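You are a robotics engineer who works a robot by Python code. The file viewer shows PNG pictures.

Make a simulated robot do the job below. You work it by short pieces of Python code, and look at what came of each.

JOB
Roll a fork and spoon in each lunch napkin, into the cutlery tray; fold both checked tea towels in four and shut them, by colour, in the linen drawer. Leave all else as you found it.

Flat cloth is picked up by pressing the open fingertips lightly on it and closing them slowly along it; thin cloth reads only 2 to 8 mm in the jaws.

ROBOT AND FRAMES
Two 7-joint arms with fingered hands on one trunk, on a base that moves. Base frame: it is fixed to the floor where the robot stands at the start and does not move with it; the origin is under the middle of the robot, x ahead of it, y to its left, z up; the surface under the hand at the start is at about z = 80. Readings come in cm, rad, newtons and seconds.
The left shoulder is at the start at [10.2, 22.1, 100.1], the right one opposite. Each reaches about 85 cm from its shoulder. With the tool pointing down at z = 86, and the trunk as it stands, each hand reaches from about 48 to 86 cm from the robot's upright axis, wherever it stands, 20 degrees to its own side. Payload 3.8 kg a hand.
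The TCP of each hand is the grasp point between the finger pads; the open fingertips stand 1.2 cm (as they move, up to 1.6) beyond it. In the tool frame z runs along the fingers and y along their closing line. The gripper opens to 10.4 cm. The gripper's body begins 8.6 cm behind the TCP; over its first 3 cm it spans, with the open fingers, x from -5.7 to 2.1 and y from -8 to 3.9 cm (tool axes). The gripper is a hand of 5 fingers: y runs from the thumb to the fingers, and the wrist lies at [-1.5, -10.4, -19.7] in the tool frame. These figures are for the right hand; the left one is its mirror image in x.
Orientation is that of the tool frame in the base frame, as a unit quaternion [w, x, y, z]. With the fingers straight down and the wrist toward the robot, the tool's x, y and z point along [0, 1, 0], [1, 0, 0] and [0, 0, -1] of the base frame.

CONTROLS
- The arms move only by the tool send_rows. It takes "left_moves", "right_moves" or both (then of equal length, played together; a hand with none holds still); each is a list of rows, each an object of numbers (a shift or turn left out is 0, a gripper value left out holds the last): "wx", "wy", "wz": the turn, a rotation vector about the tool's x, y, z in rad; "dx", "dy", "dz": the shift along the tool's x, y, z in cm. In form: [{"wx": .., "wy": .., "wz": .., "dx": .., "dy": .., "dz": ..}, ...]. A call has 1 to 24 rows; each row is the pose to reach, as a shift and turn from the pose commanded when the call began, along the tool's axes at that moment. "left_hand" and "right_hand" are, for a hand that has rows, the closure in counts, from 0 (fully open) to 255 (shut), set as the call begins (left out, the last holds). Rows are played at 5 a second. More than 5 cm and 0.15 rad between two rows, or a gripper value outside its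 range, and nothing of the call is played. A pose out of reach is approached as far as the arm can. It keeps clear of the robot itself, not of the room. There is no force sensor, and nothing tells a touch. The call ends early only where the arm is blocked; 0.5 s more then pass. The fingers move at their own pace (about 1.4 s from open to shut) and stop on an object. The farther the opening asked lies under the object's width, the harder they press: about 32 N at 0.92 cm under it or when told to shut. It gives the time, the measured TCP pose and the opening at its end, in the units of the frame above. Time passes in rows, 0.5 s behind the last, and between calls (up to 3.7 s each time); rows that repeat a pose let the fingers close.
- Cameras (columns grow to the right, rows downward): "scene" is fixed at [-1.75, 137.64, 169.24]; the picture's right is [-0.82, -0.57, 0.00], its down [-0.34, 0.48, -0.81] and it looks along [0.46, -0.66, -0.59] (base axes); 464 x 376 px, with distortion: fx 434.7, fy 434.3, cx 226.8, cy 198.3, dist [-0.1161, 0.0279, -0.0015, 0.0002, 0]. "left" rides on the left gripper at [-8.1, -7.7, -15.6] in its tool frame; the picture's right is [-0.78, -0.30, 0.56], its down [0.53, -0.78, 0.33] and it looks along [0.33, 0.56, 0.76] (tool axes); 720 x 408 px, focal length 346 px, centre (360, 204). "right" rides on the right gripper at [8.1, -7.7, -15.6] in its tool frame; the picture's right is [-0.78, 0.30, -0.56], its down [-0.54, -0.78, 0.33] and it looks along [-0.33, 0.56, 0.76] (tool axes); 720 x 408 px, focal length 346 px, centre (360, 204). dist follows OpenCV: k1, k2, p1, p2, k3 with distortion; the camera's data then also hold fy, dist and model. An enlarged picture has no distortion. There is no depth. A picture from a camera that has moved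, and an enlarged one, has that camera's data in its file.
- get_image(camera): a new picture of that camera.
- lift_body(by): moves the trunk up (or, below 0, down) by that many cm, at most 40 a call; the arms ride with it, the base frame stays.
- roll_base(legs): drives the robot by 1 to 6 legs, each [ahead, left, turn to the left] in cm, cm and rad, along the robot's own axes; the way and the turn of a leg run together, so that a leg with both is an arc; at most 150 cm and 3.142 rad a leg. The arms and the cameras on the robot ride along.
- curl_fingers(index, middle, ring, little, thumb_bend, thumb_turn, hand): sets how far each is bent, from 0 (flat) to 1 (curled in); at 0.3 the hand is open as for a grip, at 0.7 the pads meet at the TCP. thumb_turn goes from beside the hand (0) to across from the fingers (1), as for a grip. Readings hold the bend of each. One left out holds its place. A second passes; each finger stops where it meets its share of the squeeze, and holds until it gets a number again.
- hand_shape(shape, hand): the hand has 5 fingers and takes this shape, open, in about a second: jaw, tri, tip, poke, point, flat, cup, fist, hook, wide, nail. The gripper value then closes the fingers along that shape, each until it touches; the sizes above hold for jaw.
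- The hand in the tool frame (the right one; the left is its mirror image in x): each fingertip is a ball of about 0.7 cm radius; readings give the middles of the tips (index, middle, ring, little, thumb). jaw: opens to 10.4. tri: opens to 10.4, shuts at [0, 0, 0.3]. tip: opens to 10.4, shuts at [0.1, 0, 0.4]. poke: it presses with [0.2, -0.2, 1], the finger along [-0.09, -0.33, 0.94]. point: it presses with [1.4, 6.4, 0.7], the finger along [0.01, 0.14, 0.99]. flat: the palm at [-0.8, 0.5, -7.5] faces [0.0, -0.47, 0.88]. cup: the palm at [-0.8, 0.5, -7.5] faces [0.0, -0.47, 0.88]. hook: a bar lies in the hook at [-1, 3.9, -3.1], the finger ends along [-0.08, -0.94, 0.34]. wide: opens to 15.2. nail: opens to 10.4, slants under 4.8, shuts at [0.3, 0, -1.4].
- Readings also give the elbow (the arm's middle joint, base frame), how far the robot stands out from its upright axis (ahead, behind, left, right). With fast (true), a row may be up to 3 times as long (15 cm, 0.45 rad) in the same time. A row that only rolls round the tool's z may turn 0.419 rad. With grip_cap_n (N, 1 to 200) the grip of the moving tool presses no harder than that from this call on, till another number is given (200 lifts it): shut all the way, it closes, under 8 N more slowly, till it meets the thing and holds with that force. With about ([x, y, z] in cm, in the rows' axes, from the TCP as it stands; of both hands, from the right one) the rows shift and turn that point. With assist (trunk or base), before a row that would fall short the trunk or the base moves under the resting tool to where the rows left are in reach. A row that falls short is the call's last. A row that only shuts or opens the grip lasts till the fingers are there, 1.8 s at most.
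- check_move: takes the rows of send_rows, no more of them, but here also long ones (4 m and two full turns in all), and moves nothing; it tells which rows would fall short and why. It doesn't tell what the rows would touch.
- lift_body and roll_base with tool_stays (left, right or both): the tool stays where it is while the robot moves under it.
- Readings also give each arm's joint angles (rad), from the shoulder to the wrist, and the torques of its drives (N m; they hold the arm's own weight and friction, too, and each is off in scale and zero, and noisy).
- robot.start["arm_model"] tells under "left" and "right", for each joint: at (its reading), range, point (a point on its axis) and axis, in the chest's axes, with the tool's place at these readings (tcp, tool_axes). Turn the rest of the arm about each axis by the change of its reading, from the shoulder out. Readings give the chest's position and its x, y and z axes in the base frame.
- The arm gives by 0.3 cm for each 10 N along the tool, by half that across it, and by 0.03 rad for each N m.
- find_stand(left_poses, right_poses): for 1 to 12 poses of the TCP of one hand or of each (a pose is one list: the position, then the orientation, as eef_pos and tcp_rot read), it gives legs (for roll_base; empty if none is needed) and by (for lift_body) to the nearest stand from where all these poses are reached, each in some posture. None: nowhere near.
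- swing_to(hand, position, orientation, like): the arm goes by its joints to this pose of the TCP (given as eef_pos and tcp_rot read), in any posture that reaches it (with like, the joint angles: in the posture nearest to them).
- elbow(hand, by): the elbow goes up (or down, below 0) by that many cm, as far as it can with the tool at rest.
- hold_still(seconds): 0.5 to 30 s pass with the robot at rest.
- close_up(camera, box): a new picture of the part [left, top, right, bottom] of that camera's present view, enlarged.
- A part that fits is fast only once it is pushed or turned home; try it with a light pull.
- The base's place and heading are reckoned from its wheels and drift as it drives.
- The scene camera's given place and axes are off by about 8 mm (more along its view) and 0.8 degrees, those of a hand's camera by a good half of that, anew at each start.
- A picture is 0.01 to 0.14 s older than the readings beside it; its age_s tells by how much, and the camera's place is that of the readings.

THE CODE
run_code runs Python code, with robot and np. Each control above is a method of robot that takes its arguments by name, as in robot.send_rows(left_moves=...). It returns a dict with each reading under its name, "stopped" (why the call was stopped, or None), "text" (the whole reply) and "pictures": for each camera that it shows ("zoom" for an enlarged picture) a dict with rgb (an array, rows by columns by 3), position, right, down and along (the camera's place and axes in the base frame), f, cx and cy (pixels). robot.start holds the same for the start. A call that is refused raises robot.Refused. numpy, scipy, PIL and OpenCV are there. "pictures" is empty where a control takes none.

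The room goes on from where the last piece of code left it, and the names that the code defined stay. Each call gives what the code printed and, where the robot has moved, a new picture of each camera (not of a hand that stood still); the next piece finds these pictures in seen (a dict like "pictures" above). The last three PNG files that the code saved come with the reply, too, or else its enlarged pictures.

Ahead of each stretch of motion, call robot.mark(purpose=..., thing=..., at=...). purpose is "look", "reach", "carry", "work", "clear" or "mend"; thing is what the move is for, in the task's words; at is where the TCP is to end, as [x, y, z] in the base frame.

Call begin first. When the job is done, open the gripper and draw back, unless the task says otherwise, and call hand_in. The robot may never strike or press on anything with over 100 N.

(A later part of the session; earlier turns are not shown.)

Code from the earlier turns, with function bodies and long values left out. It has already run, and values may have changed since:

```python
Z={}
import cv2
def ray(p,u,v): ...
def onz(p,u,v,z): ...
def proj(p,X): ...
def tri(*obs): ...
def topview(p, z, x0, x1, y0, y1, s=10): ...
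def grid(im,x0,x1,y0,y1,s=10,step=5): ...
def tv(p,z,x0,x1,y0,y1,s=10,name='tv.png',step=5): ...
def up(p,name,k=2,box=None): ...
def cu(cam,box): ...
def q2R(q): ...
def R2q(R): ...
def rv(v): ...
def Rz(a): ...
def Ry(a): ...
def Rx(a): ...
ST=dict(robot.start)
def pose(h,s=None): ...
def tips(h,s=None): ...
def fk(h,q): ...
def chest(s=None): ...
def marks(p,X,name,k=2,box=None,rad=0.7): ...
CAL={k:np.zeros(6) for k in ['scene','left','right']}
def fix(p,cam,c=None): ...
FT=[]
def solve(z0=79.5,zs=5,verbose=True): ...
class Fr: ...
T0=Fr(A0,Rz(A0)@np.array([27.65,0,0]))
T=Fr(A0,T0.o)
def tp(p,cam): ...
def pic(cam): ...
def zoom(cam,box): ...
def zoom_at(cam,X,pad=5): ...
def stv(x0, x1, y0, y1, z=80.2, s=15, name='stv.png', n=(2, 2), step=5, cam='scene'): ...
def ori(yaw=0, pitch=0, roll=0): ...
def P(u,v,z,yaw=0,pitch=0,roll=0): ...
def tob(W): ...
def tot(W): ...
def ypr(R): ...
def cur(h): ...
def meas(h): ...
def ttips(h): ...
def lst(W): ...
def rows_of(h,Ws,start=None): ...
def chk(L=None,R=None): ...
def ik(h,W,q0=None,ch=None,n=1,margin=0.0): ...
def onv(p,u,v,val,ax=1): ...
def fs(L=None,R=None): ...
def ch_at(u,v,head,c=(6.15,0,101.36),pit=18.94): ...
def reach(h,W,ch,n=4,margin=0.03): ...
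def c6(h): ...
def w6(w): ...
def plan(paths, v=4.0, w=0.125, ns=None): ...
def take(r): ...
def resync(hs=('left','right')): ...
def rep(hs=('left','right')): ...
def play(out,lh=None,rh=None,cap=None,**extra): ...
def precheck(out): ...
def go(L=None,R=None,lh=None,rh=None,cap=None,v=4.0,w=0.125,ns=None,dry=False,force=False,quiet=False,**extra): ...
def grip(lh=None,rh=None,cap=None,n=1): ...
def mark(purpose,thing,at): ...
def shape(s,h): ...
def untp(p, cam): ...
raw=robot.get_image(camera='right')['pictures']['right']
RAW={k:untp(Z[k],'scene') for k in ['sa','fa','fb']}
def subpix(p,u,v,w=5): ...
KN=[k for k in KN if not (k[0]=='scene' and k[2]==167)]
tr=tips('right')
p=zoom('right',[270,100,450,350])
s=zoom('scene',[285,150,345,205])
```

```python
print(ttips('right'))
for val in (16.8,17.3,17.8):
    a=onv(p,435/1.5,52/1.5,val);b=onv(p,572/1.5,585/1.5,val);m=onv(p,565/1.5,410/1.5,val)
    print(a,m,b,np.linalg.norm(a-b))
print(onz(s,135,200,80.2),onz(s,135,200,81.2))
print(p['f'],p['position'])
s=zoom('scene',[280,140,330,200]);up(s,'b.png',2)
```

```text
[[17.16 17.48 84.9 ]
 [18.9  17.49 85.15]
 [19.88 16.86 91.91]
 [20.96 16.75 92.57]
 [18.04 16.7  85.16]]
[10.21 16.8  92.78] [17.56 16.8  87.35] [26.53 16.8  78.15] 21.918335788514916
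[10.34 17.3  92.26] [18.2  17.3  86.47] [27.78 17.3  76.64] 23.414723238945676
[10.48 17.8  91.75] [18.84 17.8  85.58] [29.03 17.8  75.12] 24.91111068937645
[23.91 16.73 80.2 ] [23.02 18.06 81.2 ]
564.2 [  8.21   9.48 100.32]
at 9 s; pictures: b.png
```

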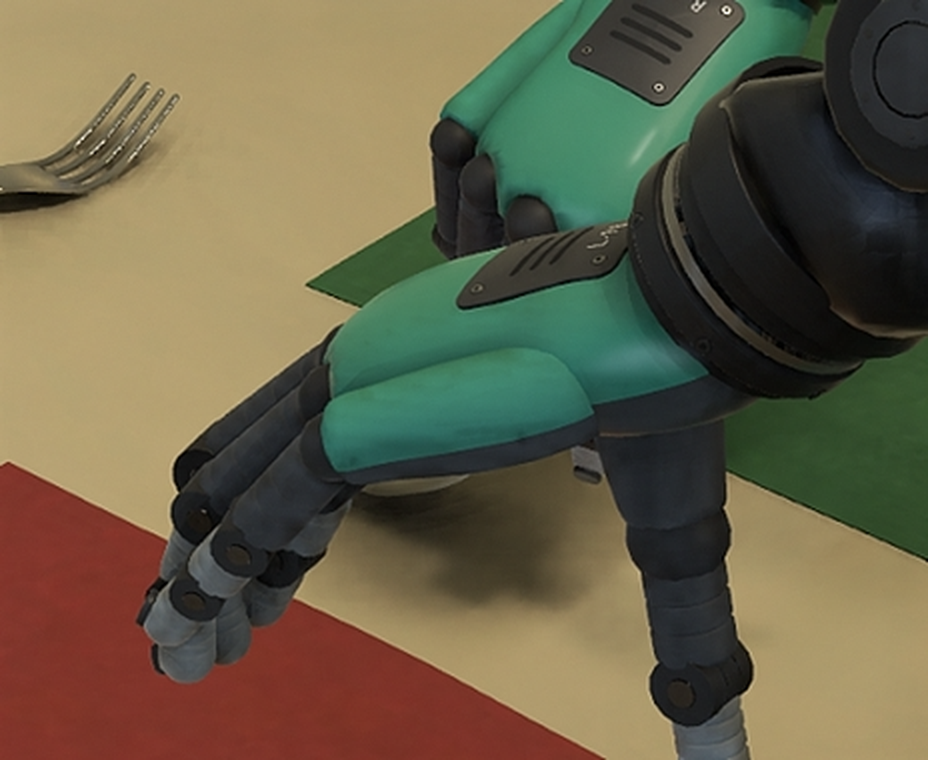

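```python
mark('mend','spoon',(16.3,17.3,81.3))
go(R=[(17.6,17.3,81.3,90,0,-6)],v=1.3)
grip(rh=185)
p=zoom('right',[120,150,420,340]);up(p,'a.png',1.6)
print(ST['right_fingertips'])
```

```text
right at [17.59 17.15 81.23] [90.   0.1 -6. ] err [-0.01 -0.15 -0.07] w 0.0 tipz [80.72 81.05 87.81 88.48 81.06] elbow [ 15. -25.  92.]
right at [17.48 17.12 81.34] [90.   0.1 -6. ] err [-0.12 -0.18  0.04] w 3.09 tipz [80.83 81.   87.   87.98 81.04] elbow [ 14. -25.  92.]
[[0.8, 2.27, 0.43], [-0.79, 2.2, 0.43], [-2.47, -0.65, -5.43], [-3.63, -0.8, -6.3], [0.06, -2.24, 0.29]]
at 12 s; pictures: scene, right, a.png
```

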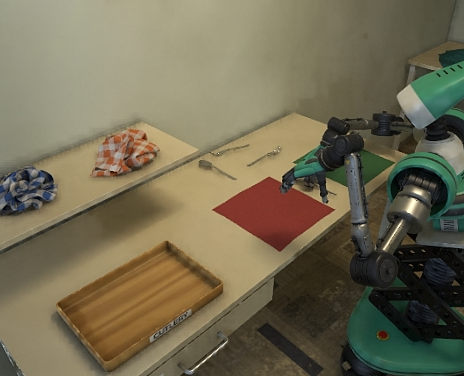

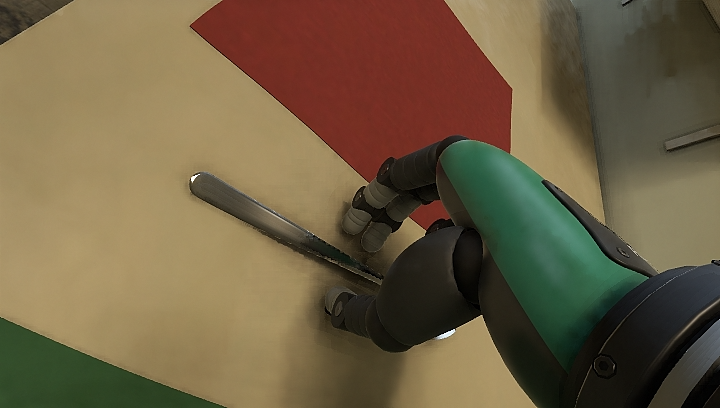

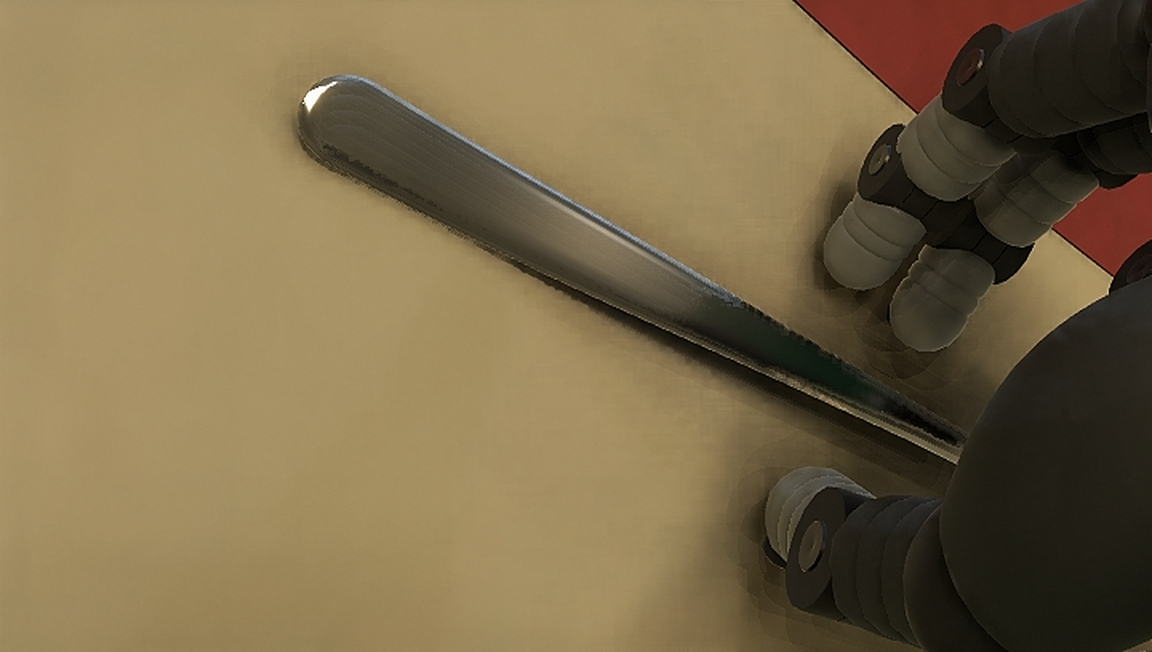

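```python
k=1.6
e=onz(p,335/k,115/k,80.35);print('end',e,onz(p,300/k,105/k,80.3))
print(ttips('right'))
for (a,b) in [((460,132),(425,205)),((640,238),(600,305)),((790,325),(760,378)),((880,385),(860,422)),((965,435),(955,463))]:
    for z in (80.6,81.0,81.4):
        A=onz(p,a[0]/k,a[1]/k,z);B=onz(p,b[0]/k,b[1]/k,z);print(z,(A+B)/2,round(A[1]-B[1],2),end=' | ')
    print()
s=zoom('scene',[290,168,340,206]);up(s,'b.png',2)
```

```text
end [ 8.68 16.79 80.35] [ 8.26 16.66 80.3 ]
[[16.73 19.39 80.83]
 [18.31 19.32 81.  ]
 [19.37 16.46 87.  ]
 [20.43 16.31 87.98]
 [17.45 14.88 81.04]]
80.6 [10.19 16.88 80.6 ] 1.22 | 81.0 [10.14 16.69 81.  ] 1.19 | 81.4 [10.08 16.49 81.4 ] 1.16 | 
80.6 [13.17 17.06 80.6 ] 1.29 | 81.0 [13.03 16.86 81.  ] 1.26 | 81.4 [12.9  16.66 81.4 ] 1.23 | 
80.6 [16.12 17.39 80.6 ] 1.1 | 81.0 [15.91 17.18 81.  ] 1.07 | 81.4 [15.7  16.97 81.4 ] 1.04 | 
80.6 [18.19 17.57 80.6 ] 0.8 | 81.0 [17.93 17.36 81.  ] 0.78 | 81.4 [17.67 17.14 81.4 ] 0.76 | 
80.6 [20.33 17.82 80.6 ] 0.58 | 81.0 [20.01 17.6  81.  ] 0.57 | 81.4 [19.7  17.38 81.4 ] 0.55 |
at 12 s; pictures: b.png
```

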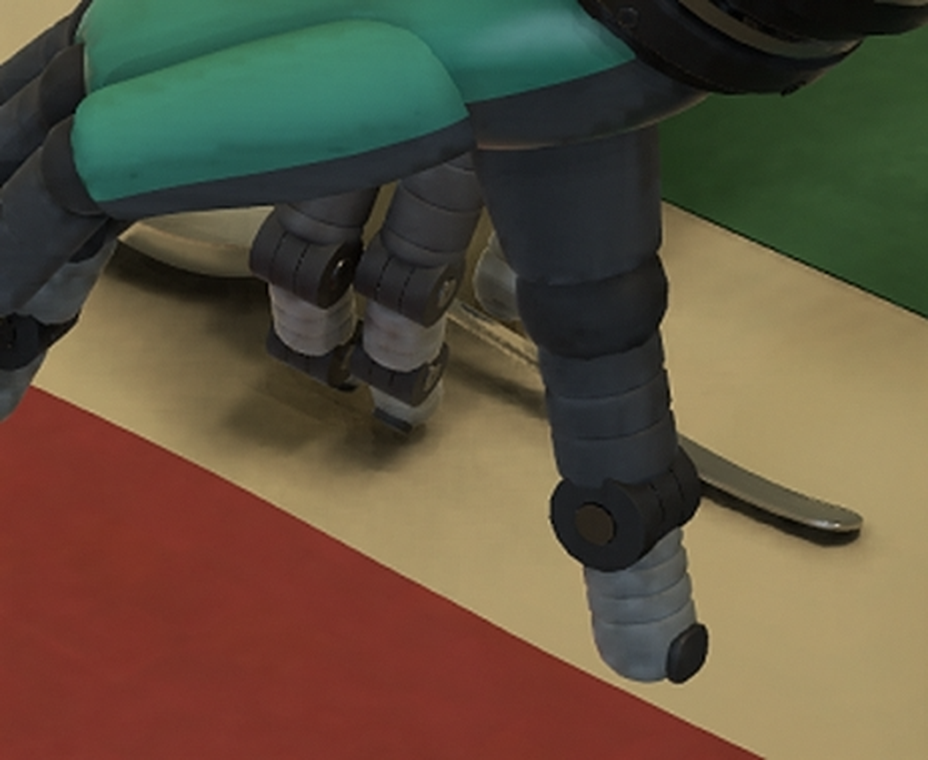

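```python
go(R=[(17.6,17.35,81.5,90,0,-6)],rh=238,cap=12,ns=[5])
print(ST['right_fingertips'])
p=zoom('right',[120,150,420,340]);up(p,'a.png',1.6)
```

```text
right at [17.56 17.23 81.38] [90.   0.1 -6. ] err [-0.04 -0.12 -0.12] w 0.58 tipz [80.94 81.17 87.41 88.17 81.28] elbow [ 14. -25.  92.]
[[0.83, 0.95, 0.36], [-0.87, 0.77, 0.3], [-2.4, -0.72, -5.81], [-3.7, -0.86, -6.44], [0.1, -0.48, 0.09]]
at 14 s; pictures: scene, right, a.png
```

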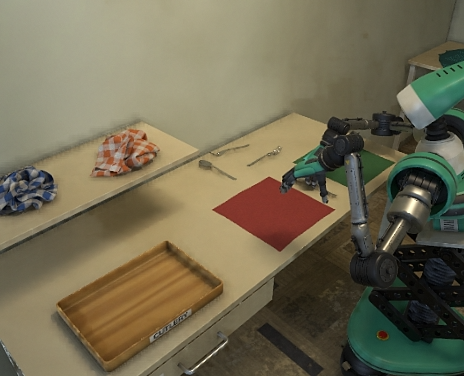

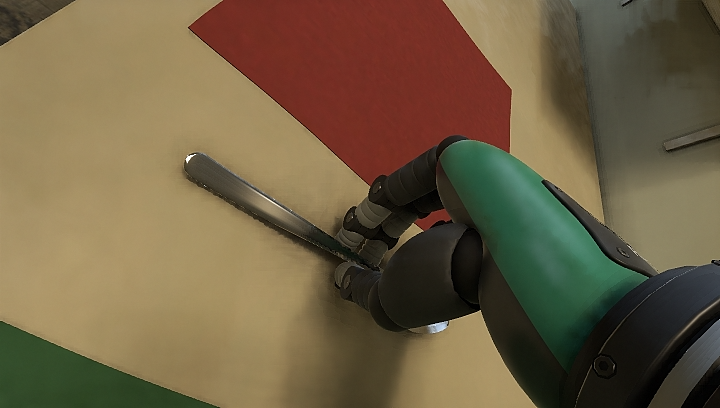

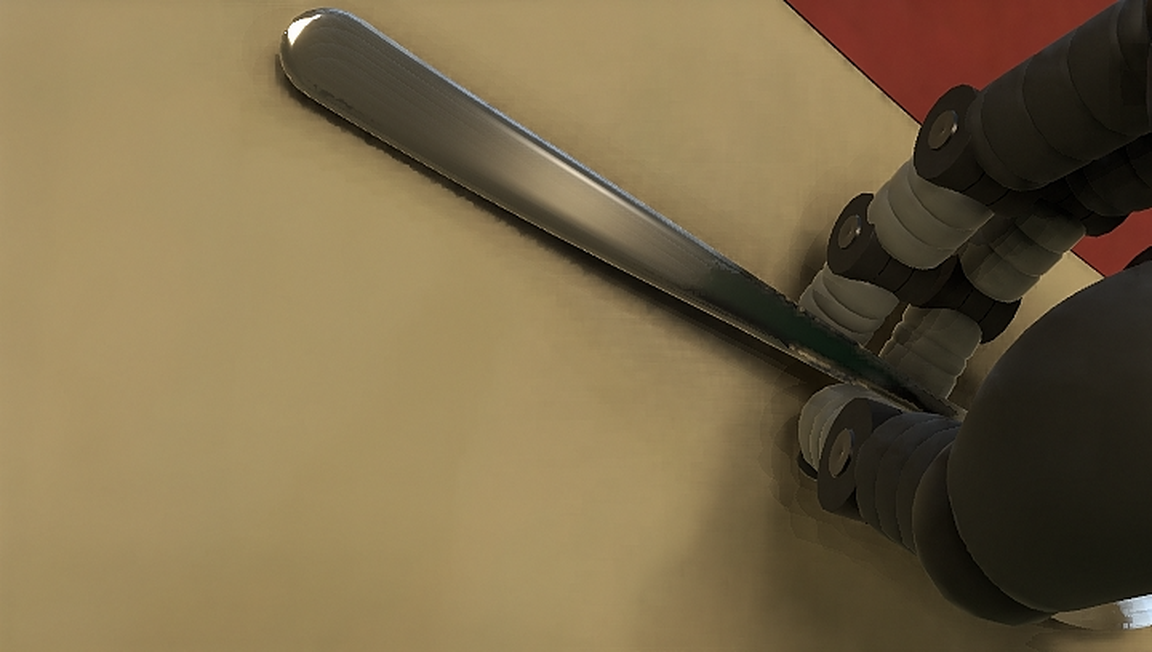

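```python
tt=ttips('right');print(tt)
vm=(tt[4,1]+(tt[0,1]+tt[1,1])/2)/2;print(vm)
for u,v in [(315,50),(600,225),(800,325),(870,368),(930,405)]: print(onv(p,u/k,v/k,vm),onz(p,u/k,v/k,80.35))
marks(p,tt[[0,1,4]],'a.png',k=4,box=(460,140,640,320))
s=zoom('scene',[290,168,340,206]);up(s,'b.png',2)
marks(s,tt[[0,1,4]],'b.png',k=2)
```

```text
[[16.77 18.18 80.94]
 [18.45 18.   81.17]
 [19.34 16.5  87.41]
 [20.57 16.36 88.17]
 [17.47 16.75 81.28]]
17.419806781675028
[ 8.01 17.42 80.47] [ 8.01 17.48 80.35]
[12.51 17.42 80.88] [12.67 17.7  80.35]
[15.76 17.42 81.82] [16.56 18.25 80.35]
[17.14 17.42 81.96] [18.18 18.33 80.35]
[18.39 17.42 82.08] [19.66 18.41 80.35]
at 14 s; pictures: a.png, b.png
```

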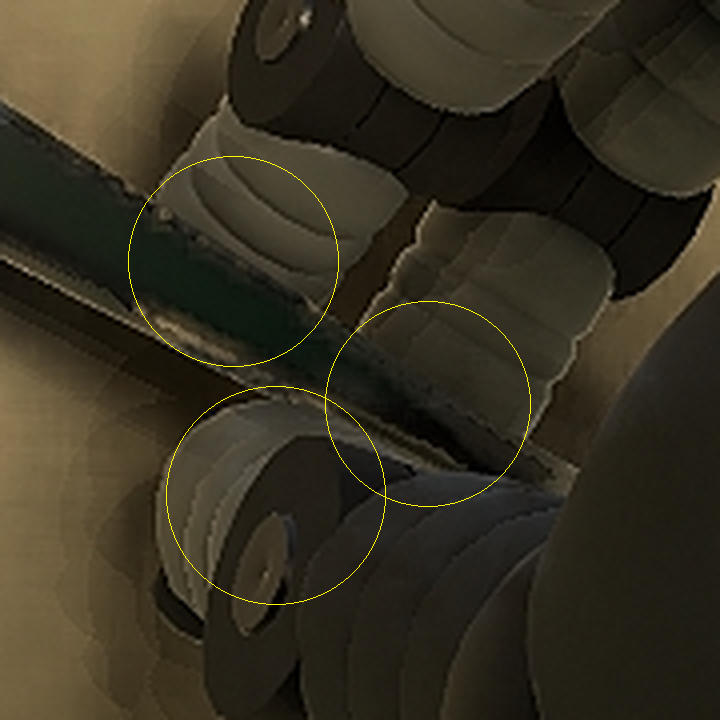

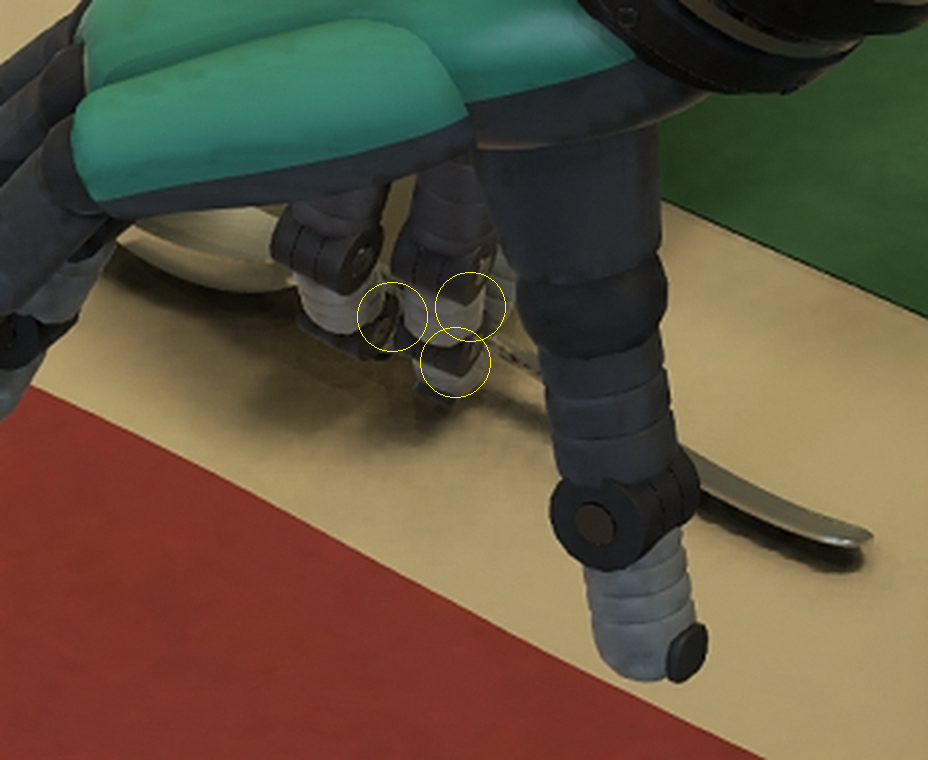

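```python
go(R=[(17.6,17.45,82.0,90,4,-6)],rh=205,ns=[2])
grip(rh=243,cap=12)
print(ST['right_fingertips'])
p=zoom('right',[120,150,420,340]);up(p,'a.png',1.6)
```

```text
right at [17.68 17.54 81.86] [90.1  4.  -6.1] err [ 0.08  0.09 -0.14] w 1.97 tipz [81.56 81.66 87.6  88.39 81.45] elbow [ 14. -26.  92.]
right at [17.68 17.52 81.88] [90.1  4.  -6.1] err [ 0.08  0.07 -0.12] w 0.67 tipz [81.56 81.69 87.86 88.56 81.64] elbow [ 14. -26.  92.]
[[0.86, 0.89, 0.29], [-0.9, 0.86, 0.35], [-2.47, -0.64, -5.81], [-3.6, -0.76, -6.41], [0.09, -0.73, 0.18]]
at 16 s; pictures: scene, right, a.png
```

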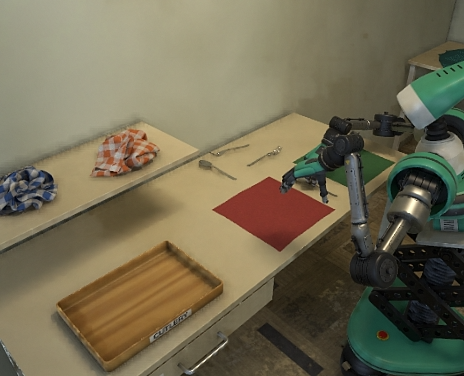

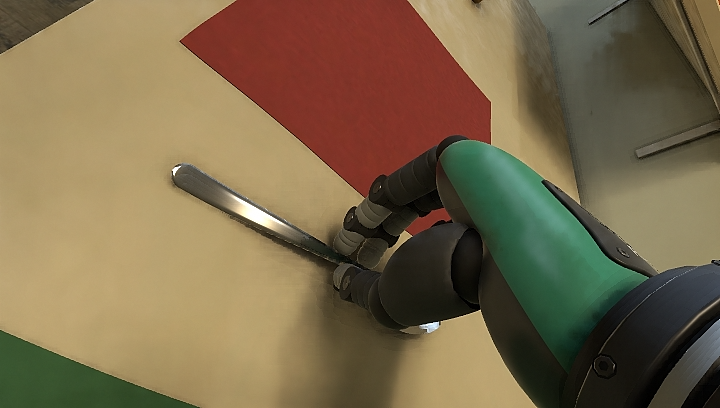

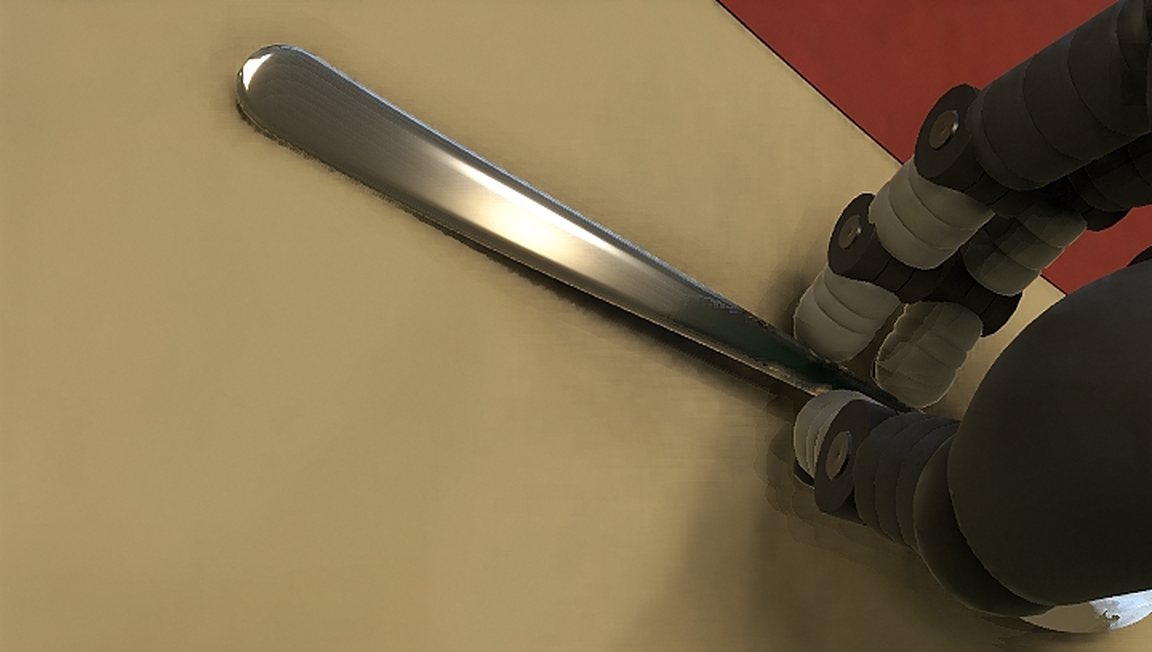

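```python
mark('carry','spoon',(23.5,-5.0,82.2))
go(R=[(17.6,17.45,85,90,4,-6)],v=0.9)
print(ST['right_fingertips'])
p=zoom('right',[120,150,420,340]);up(p,'a.png',1.6)
```

```text
right at [17.5  17.36 85.02] [90.1  4.  -6.1] err [-0.1  -0.09  0.02] w 0.39 tipz [84.67 84.88 90.69 91.56 84.66] elbow [ 15. -26.  93.]
[[0.82, 1.02, 0.34], [-0.92, 0.92, 0.3], [-2.46, -0.72, -5.51], [-3.57, -0.8, -6.27], [0.04, -1.12, 0.28]]
at 17 s; pictures: scene, right, a.png
```

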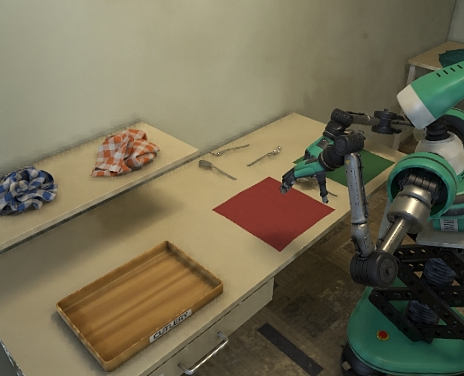

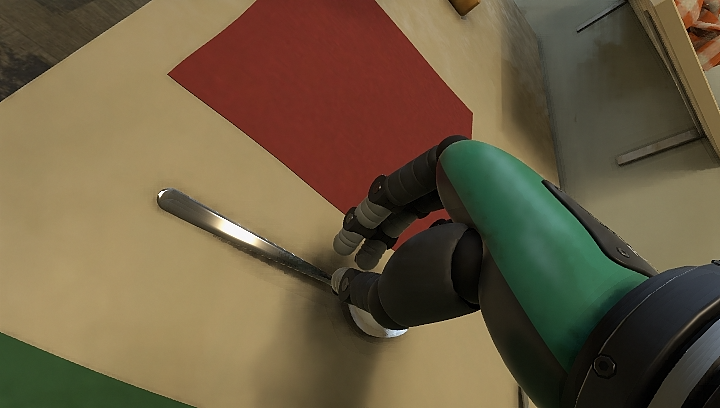

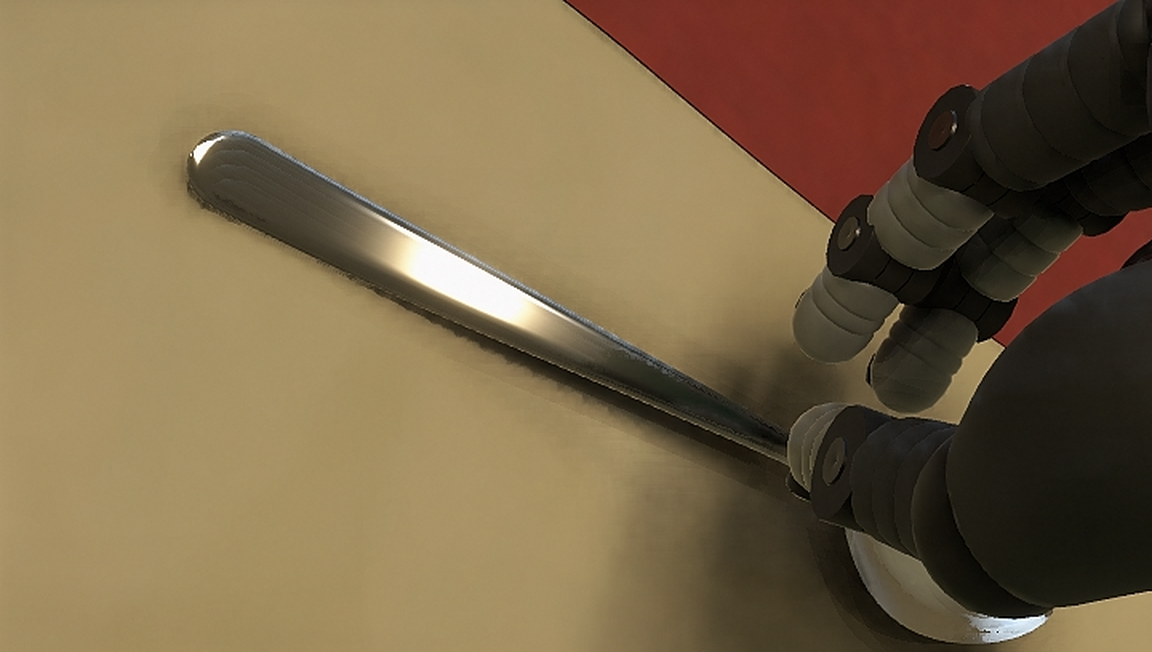

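```python
s=zoom('scene',[300,174,325,196]);tt=ttips('right')
p=zoom('right',[230,200,420,350])
# draw where the handle's top centre line would appear in the scene picture for several heights
up(p,'a.png',1.5)
marks(s,tt[[0,1,4]],'b.png',k=2)
print(ST['right_fingertips'],p['f'],s['f'])
```

```text
[[0.82, 1.02, 0.34], [-0.92, 0.92, 0.3], [-2.46, -0.72, -5.51], [-3.57, -0.8, -6.27], [0.04, -1.12, 0.28]] 940.3 6287.8
at 17 s; pictures: a.png, b.png
```

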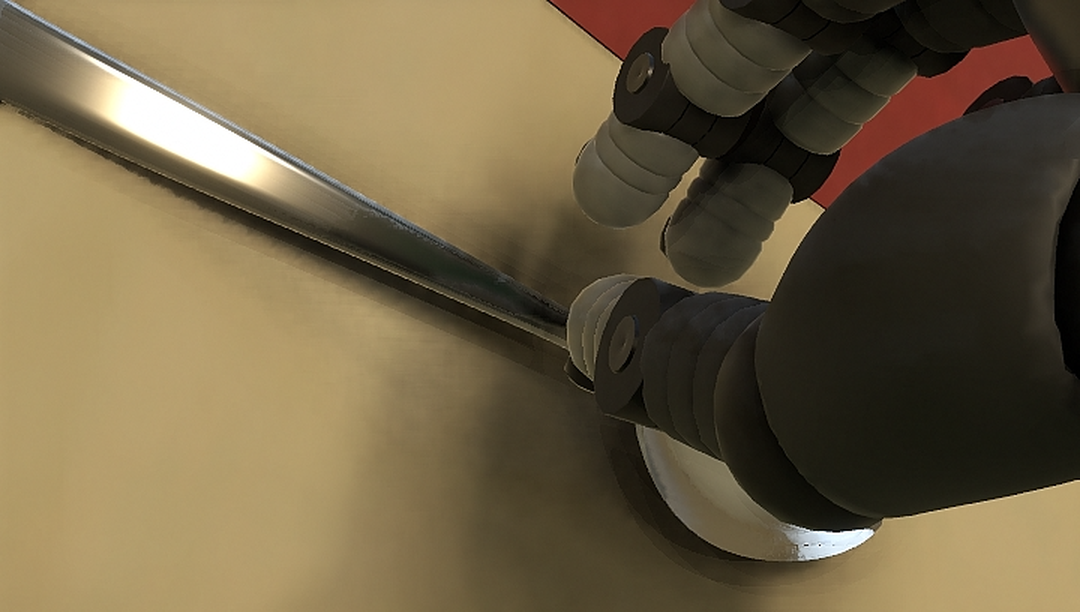

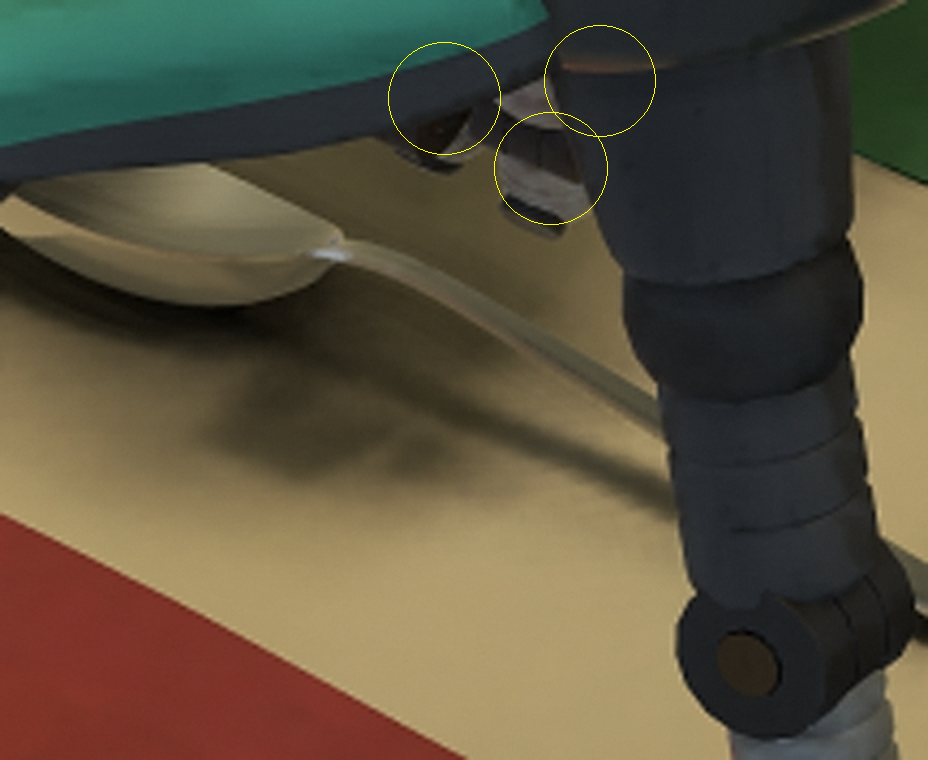

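```python
def curve_tri(p1,pts,p2,poly,zr=(79.5,84)):
    poly=np.array(poly,float);out=[]
    tt_=np.linspace(0,len(poly)-1,400);dense=np.stack([np.interp(tt_,np.arange(len(poly)),poly[:,i]) for i in (0,1)],1)
    for u,v in pts:
        zs=np.linspace(*zr,451);X=np.array([onz(p1,u,v,z) for z in zs]);uv=proj(p2,X)
        d=np.linalg.norm(uv[:,None]-dense[None],axis=2).min(1);i=d.argmin();out.append((X[i],round(d[i],1)))
    return out
for o in curve_tri(p,np.array([(350,190),(400,216),(450,246),(500,276),(560,311)])/1.5,s,np.array([(350,250),(400,263),(460,297),(520,338),(590,382),(655,425)])/2): print(o)
pe=pic('right');print(onz(pe,157,197,80.25),onz(pe,165,199,80.3))
```

```text
(array([14.39, 17.76, 81.02]), np.float64(30.4))
(array([15.19, 17.72, 81.24]), np.float64(0.2))
(array([16.08, 17.68, 81.36]), np.float64(0.2))
(array([17.  , 17.65, 81.47]), np.float64(0.1))
(array([18.12, 17.6 , 81.64]), np.float64(0.1))
[ 7.48 16.86 80.25] [ 7.84 16.97 80.3 ]
at 17 s; pictures: none, as the robot has not moved
```

```python
mark('mend','spoon',(16.9,17.35,81.5))
go(R=[(16.9,17.35,81.48,90,4,-6)],rh=205,v=1.2)
grip(rh=255,cap=7)
print(ST['right_fingertips'],ST['right_bend'])
p=zoom('right',[120,150,420,340]);up(p,'a.png',1.6)
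```

```text
right at [16.79 17.23 81.43] [90.1  4.  -6.1] err [-0.11 -0.12 -0.05] w 1.9 tipz [81.05 81.28 87.1  87.97 81.03] elbow [ 14. -26.  91.]
right at [16.76 17.26 81.38] [90.1  4.  -6.1] err [-0.14 -0.09 -0.1 ] w 0.12 tipz [81.09 81.24 87.2  88.04 81.25] elbow [ 14. -26.  91.]
[[0.77, 0.81, 0.27], [-0.87, 0.54, 0.27], [-2.49, -0.67, -5.65], [-3.69, -0.83, -6.38], [0.06, -0.23, 0.11]] [0.7, 0.71, 0.96, 0.97, 0.71, 1.0]
at 19 s; pictures: scene, right, a.png
```

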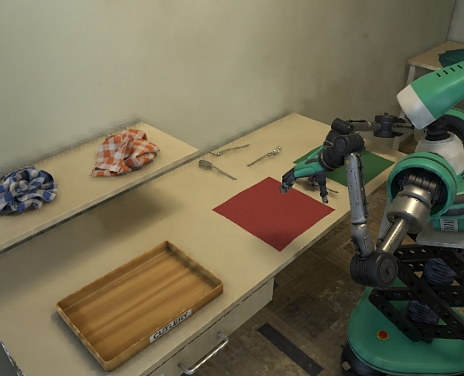

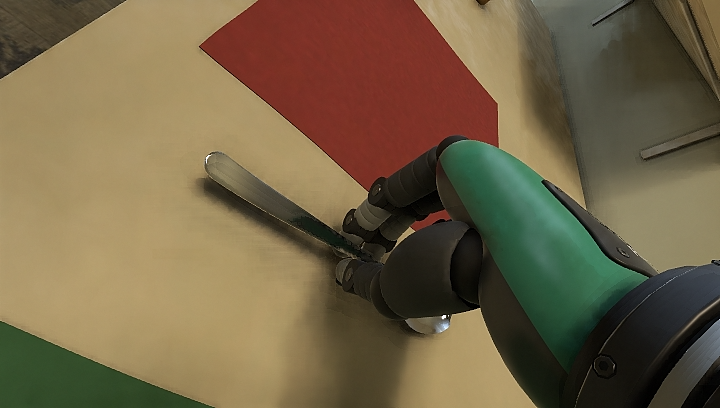

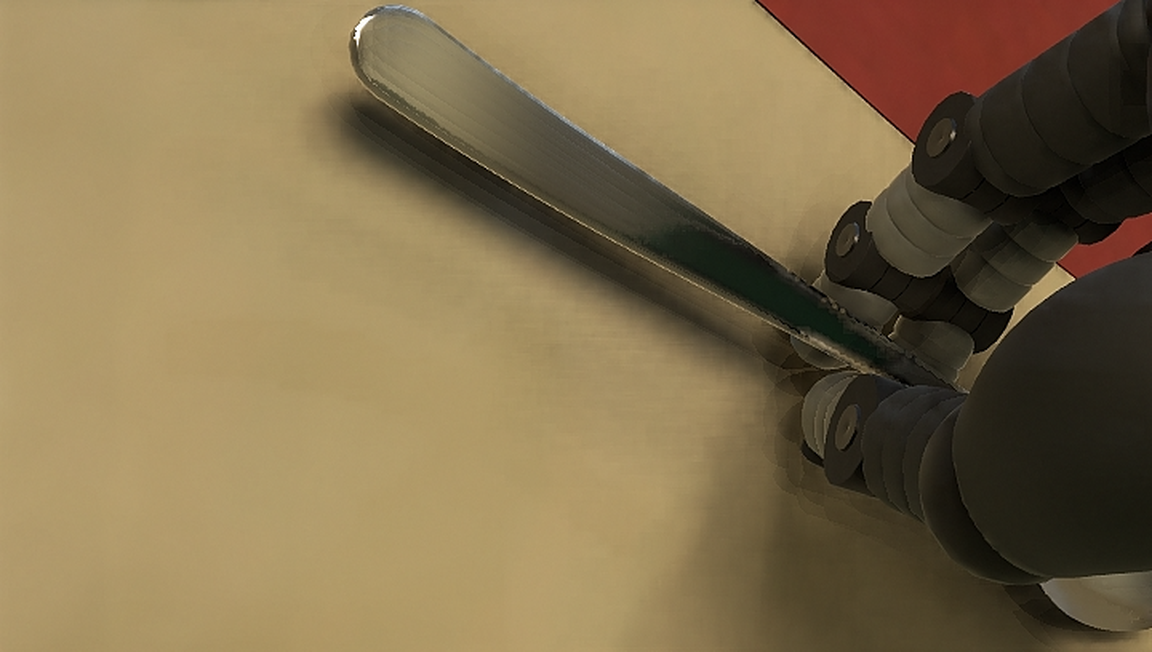

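```python
mark('mend','spoon',(17.6,17.2,81.7))
go(R=[(16.9,17.3,82.4,90,8,-6),(17.5,16.2,83.0,90,44,-7)],rh=212,v=0.8,dry=True)
grip(rh=212)
go(R=[(16.9,17.3,82.5,90,8,-6),(17.5,16.2,83.0,90,44,-7)],v=0.8)
print(ST['right_fingertips'],ST['right_joint angles'])
p=zoom('right',[120,120,480,360]);up(p,'a.png',1.6)
s=zoom('scene',[290,168,340,206]);marks(s,ttips('right')[[0,1,4]],'b.png',k=2,rad=0.6)
```

```text
7 rows every row is in reach
right fingertips at the last pose, as now bent (base frame): [[46.7, 8.3, 83.3], [48.3, 7.7, 83.3], [48.2, 2.4, 86.8], [49.1, 1.6, 87.3], [47.2, 7.2, 82.8]]
right at [16.76 17.26 81.39] [90.1  4.  -6.1] err [-0.14 -0.09 -0.09] w 1.69 tipz [81.11 81.21 87.09 87.84 80.9 ] elbow [ 14. -26.  91.]
right at [17.24 16.14 82.99] [89.9 43.9 -6.9] err [-0.26 -0.06 -0.01] w 1.7 tipz [83.79 83.9  86.64 87.16 81.59] elbow [  6. -36.  85.]
[[0.91, 1.57, 0.3], [-0.89, 1.61, 0.39], [-2.49, -0.76, -5.54], [-3.73, -0.81, -6.16], [-0.02, -1.77, 0.25]] [1.084, 0.82, -1.028, 2.15, 1.491, -0.372, -0.508]
at 22 s; pictures: scene, right, a.png, b.png
```

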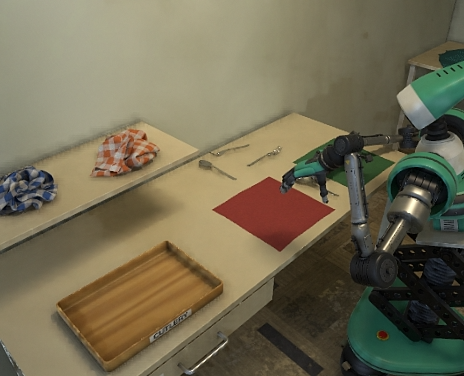

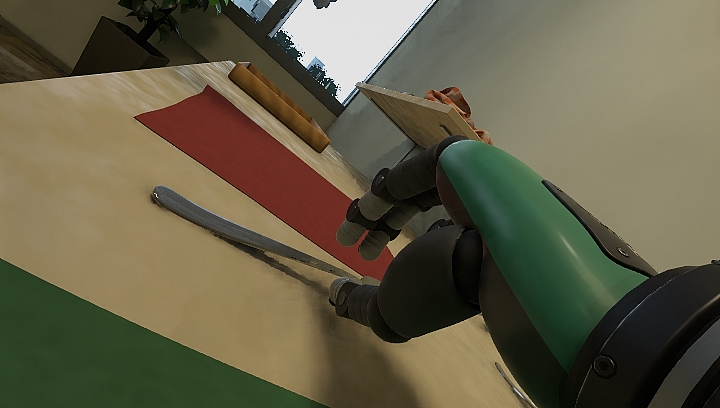

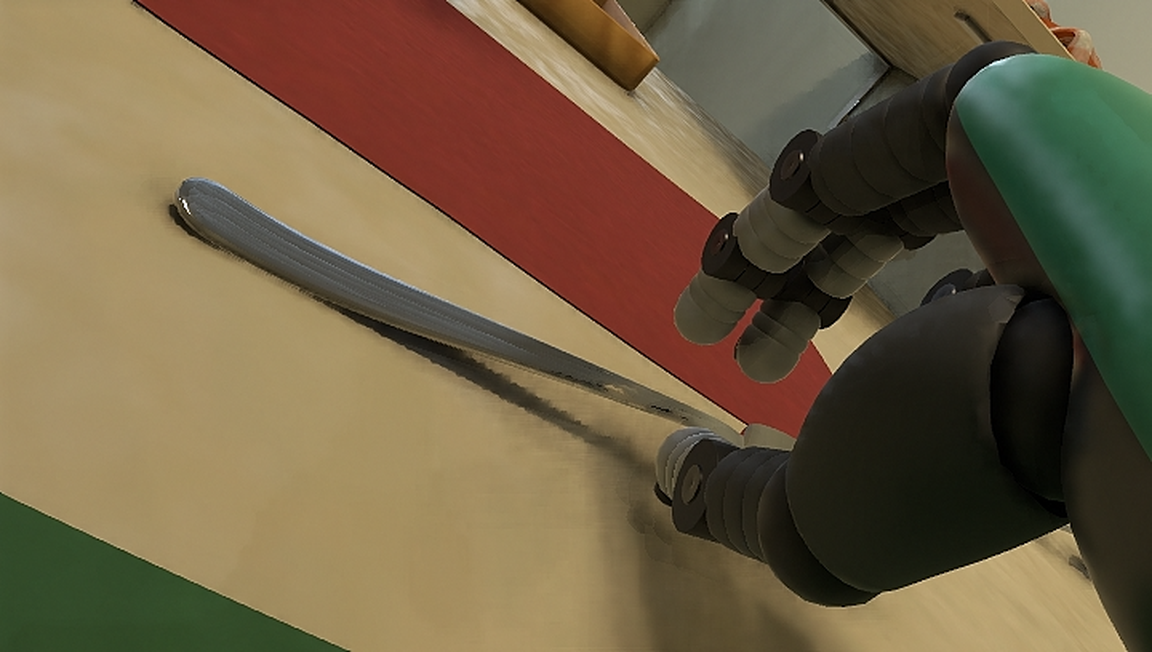

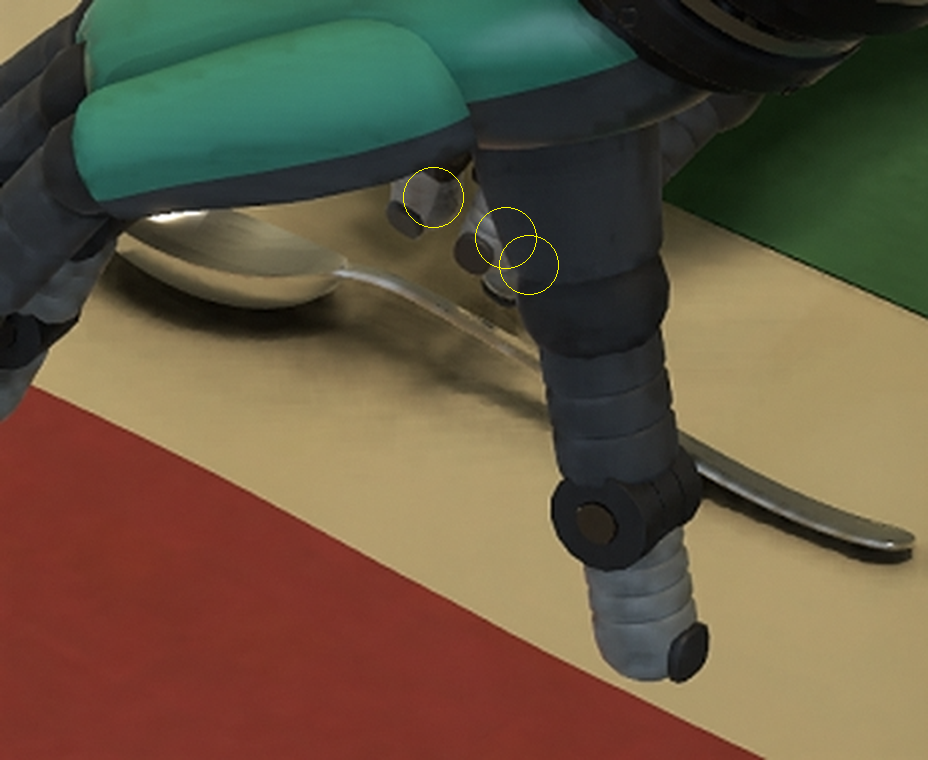

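```python
print('end',tri((p,197/1.6,197/1.6),(s,898/2,539/2)))
print('junction',tri((p,745/1.6,432/1.6),(s,345/2,265/2)))
for o in curve_tri(p,np.array([(560,372),(600,384),(640,396),(680,408),(715,421)])/1.6,s,np.array([(345,265),(375,272),(410,287),(470,317),(540,358)])/2): print(o)
print(ttips('right'))
```

```text
end (array([ 7.33, 16.65, 80.43]), [0.01, 0.01])
junction (array([19.66, 18.05, 81.91]), [0.03, 0.03])
(array([14.84, 17.46, 80.95]), np.float64(15.3))
(array([15.63, 17.28, 81.28]), np.float64(0.2))
(array([16.61, 17.42, 81.49]), np.float64(0.2))
(array([17.67, 17.6 , 81.7 ]), np.float64(0.1))
(array([18.69, 17.78, 81.84]), np.float64(0.2))
[[16.37 17.55 83.79]
 [18.17 17.49 83.9 ]
 [19.04 11.57 86.64]
 [20.2  11.   87.16]
 [17.29 15.03 81.59]]
at 22 s; pictures: none, as the robot has not moved
```

```python
take(robot.elbow(hand='right',by=8));rep(['right'])
go(R=[(17.45,17.5,81.82,95,44,-7)],rh=225,v=0.6)
p=zoom('right',[260,170,440,340]);up(p,'a.png',1.2)
grip(rh=255,cap=10)
print(ST['right_fingertips'],ST['right_bend'])
p=zoom('right',[120,120,480,360]);up(p,'b.png',1.6)
```

```text
right at [17.48 16.09 83.04] [90. 44. -7.] err [-0.02 -0.11  0.04] w 1.7 tipz [83.84 83.96 86.68 87.2  81.63] elbow [  9. -37.  93.]
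right at [17.39 17.39 81.84] [95.  43.8 -6.8] err [-0.06 -0.11  0.02] w 1.25 tipz [82.36 82.55 85.5  85.9  80.89] elbow [  9. -35.  89.]
right at [17.39 17.39 81.87] [94.9 43.8 -6.9] err [-0.06 -0.11  0.05] w 0.13 tipz [81.94 82.24 85.72 86.26 81.48] elbow [  9. -35.  89.]
[[0.9, 0.6, 0.38], [-0.87, 0.83, 0.39], [-2.48, -0.7, -5.76], [-3.59, -0.75, -6.43], [-0.01, -0.35, 0.21]] [0.7, 0.69, 0.97, 0.98, 0.72, 1.0]
at 25 s; pictures: scene, right, a.png, b.png
```

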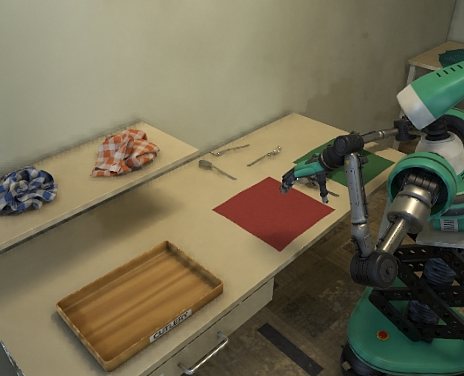

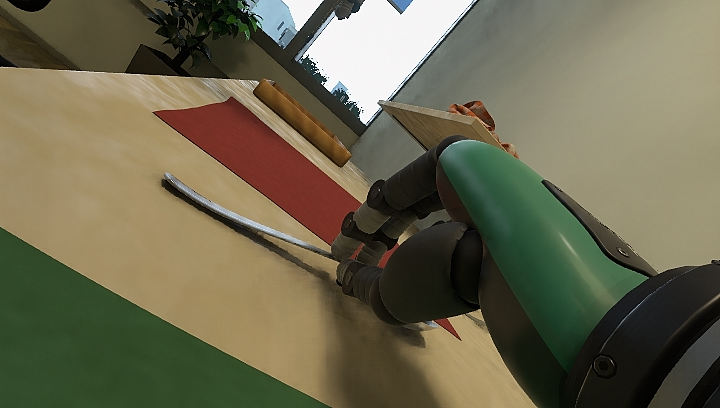

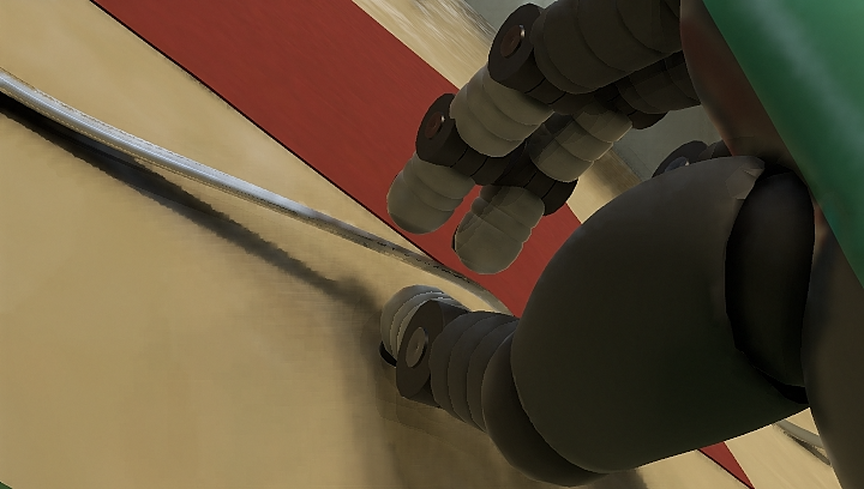

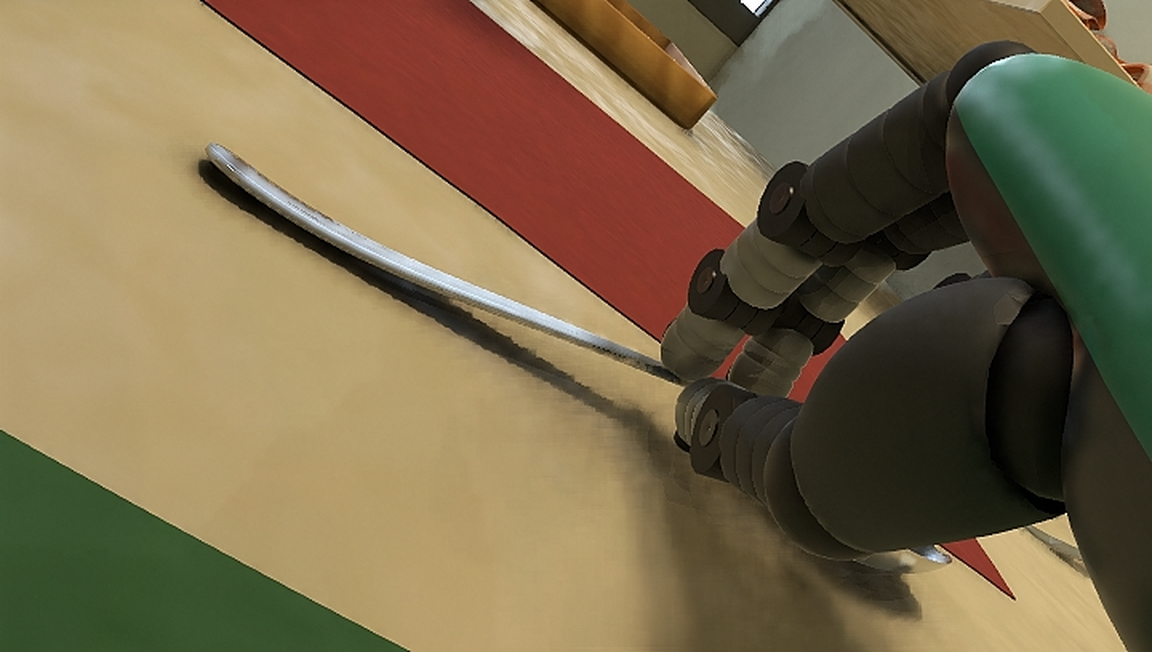

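```python
s=zoom('scene',[290,168,340,206]);marks(s,ttips('right')[[0,1,4]],'a.png',k=2,rad=0.6)
mark('carry','spoon',(23.5,-5.0,82.2))
go(R=[(17.45,17.5,84.8,95,44,-7)],v=0.9)
print(ST['right_fingertips'],ST['right_bend'])
p=zoom('right',[120,120,480,360]);up(p,'b.png',1.6)
```

```text
right at [17.38 17.39 84.75] [94.9 43.8 -6.9] err [-0.07 -0.11 -0.05] w 0.0 tipz [84.73 84.97 89.29 89.62 84.52] elbow [  9. -36.  90.]
[[0.87, 0.41, 0.32], [-0.85, 0.53, 0.31], [-2.48, -0.4, -6.42], [-3.71, -0.56, -6.89], [-0.03, -0.18, 0.15]] [0.7, 0.71, 1.0, 1.0, 0.71, 1.0]
at 27 s; pictures: scene, right, a.png, b.png
```

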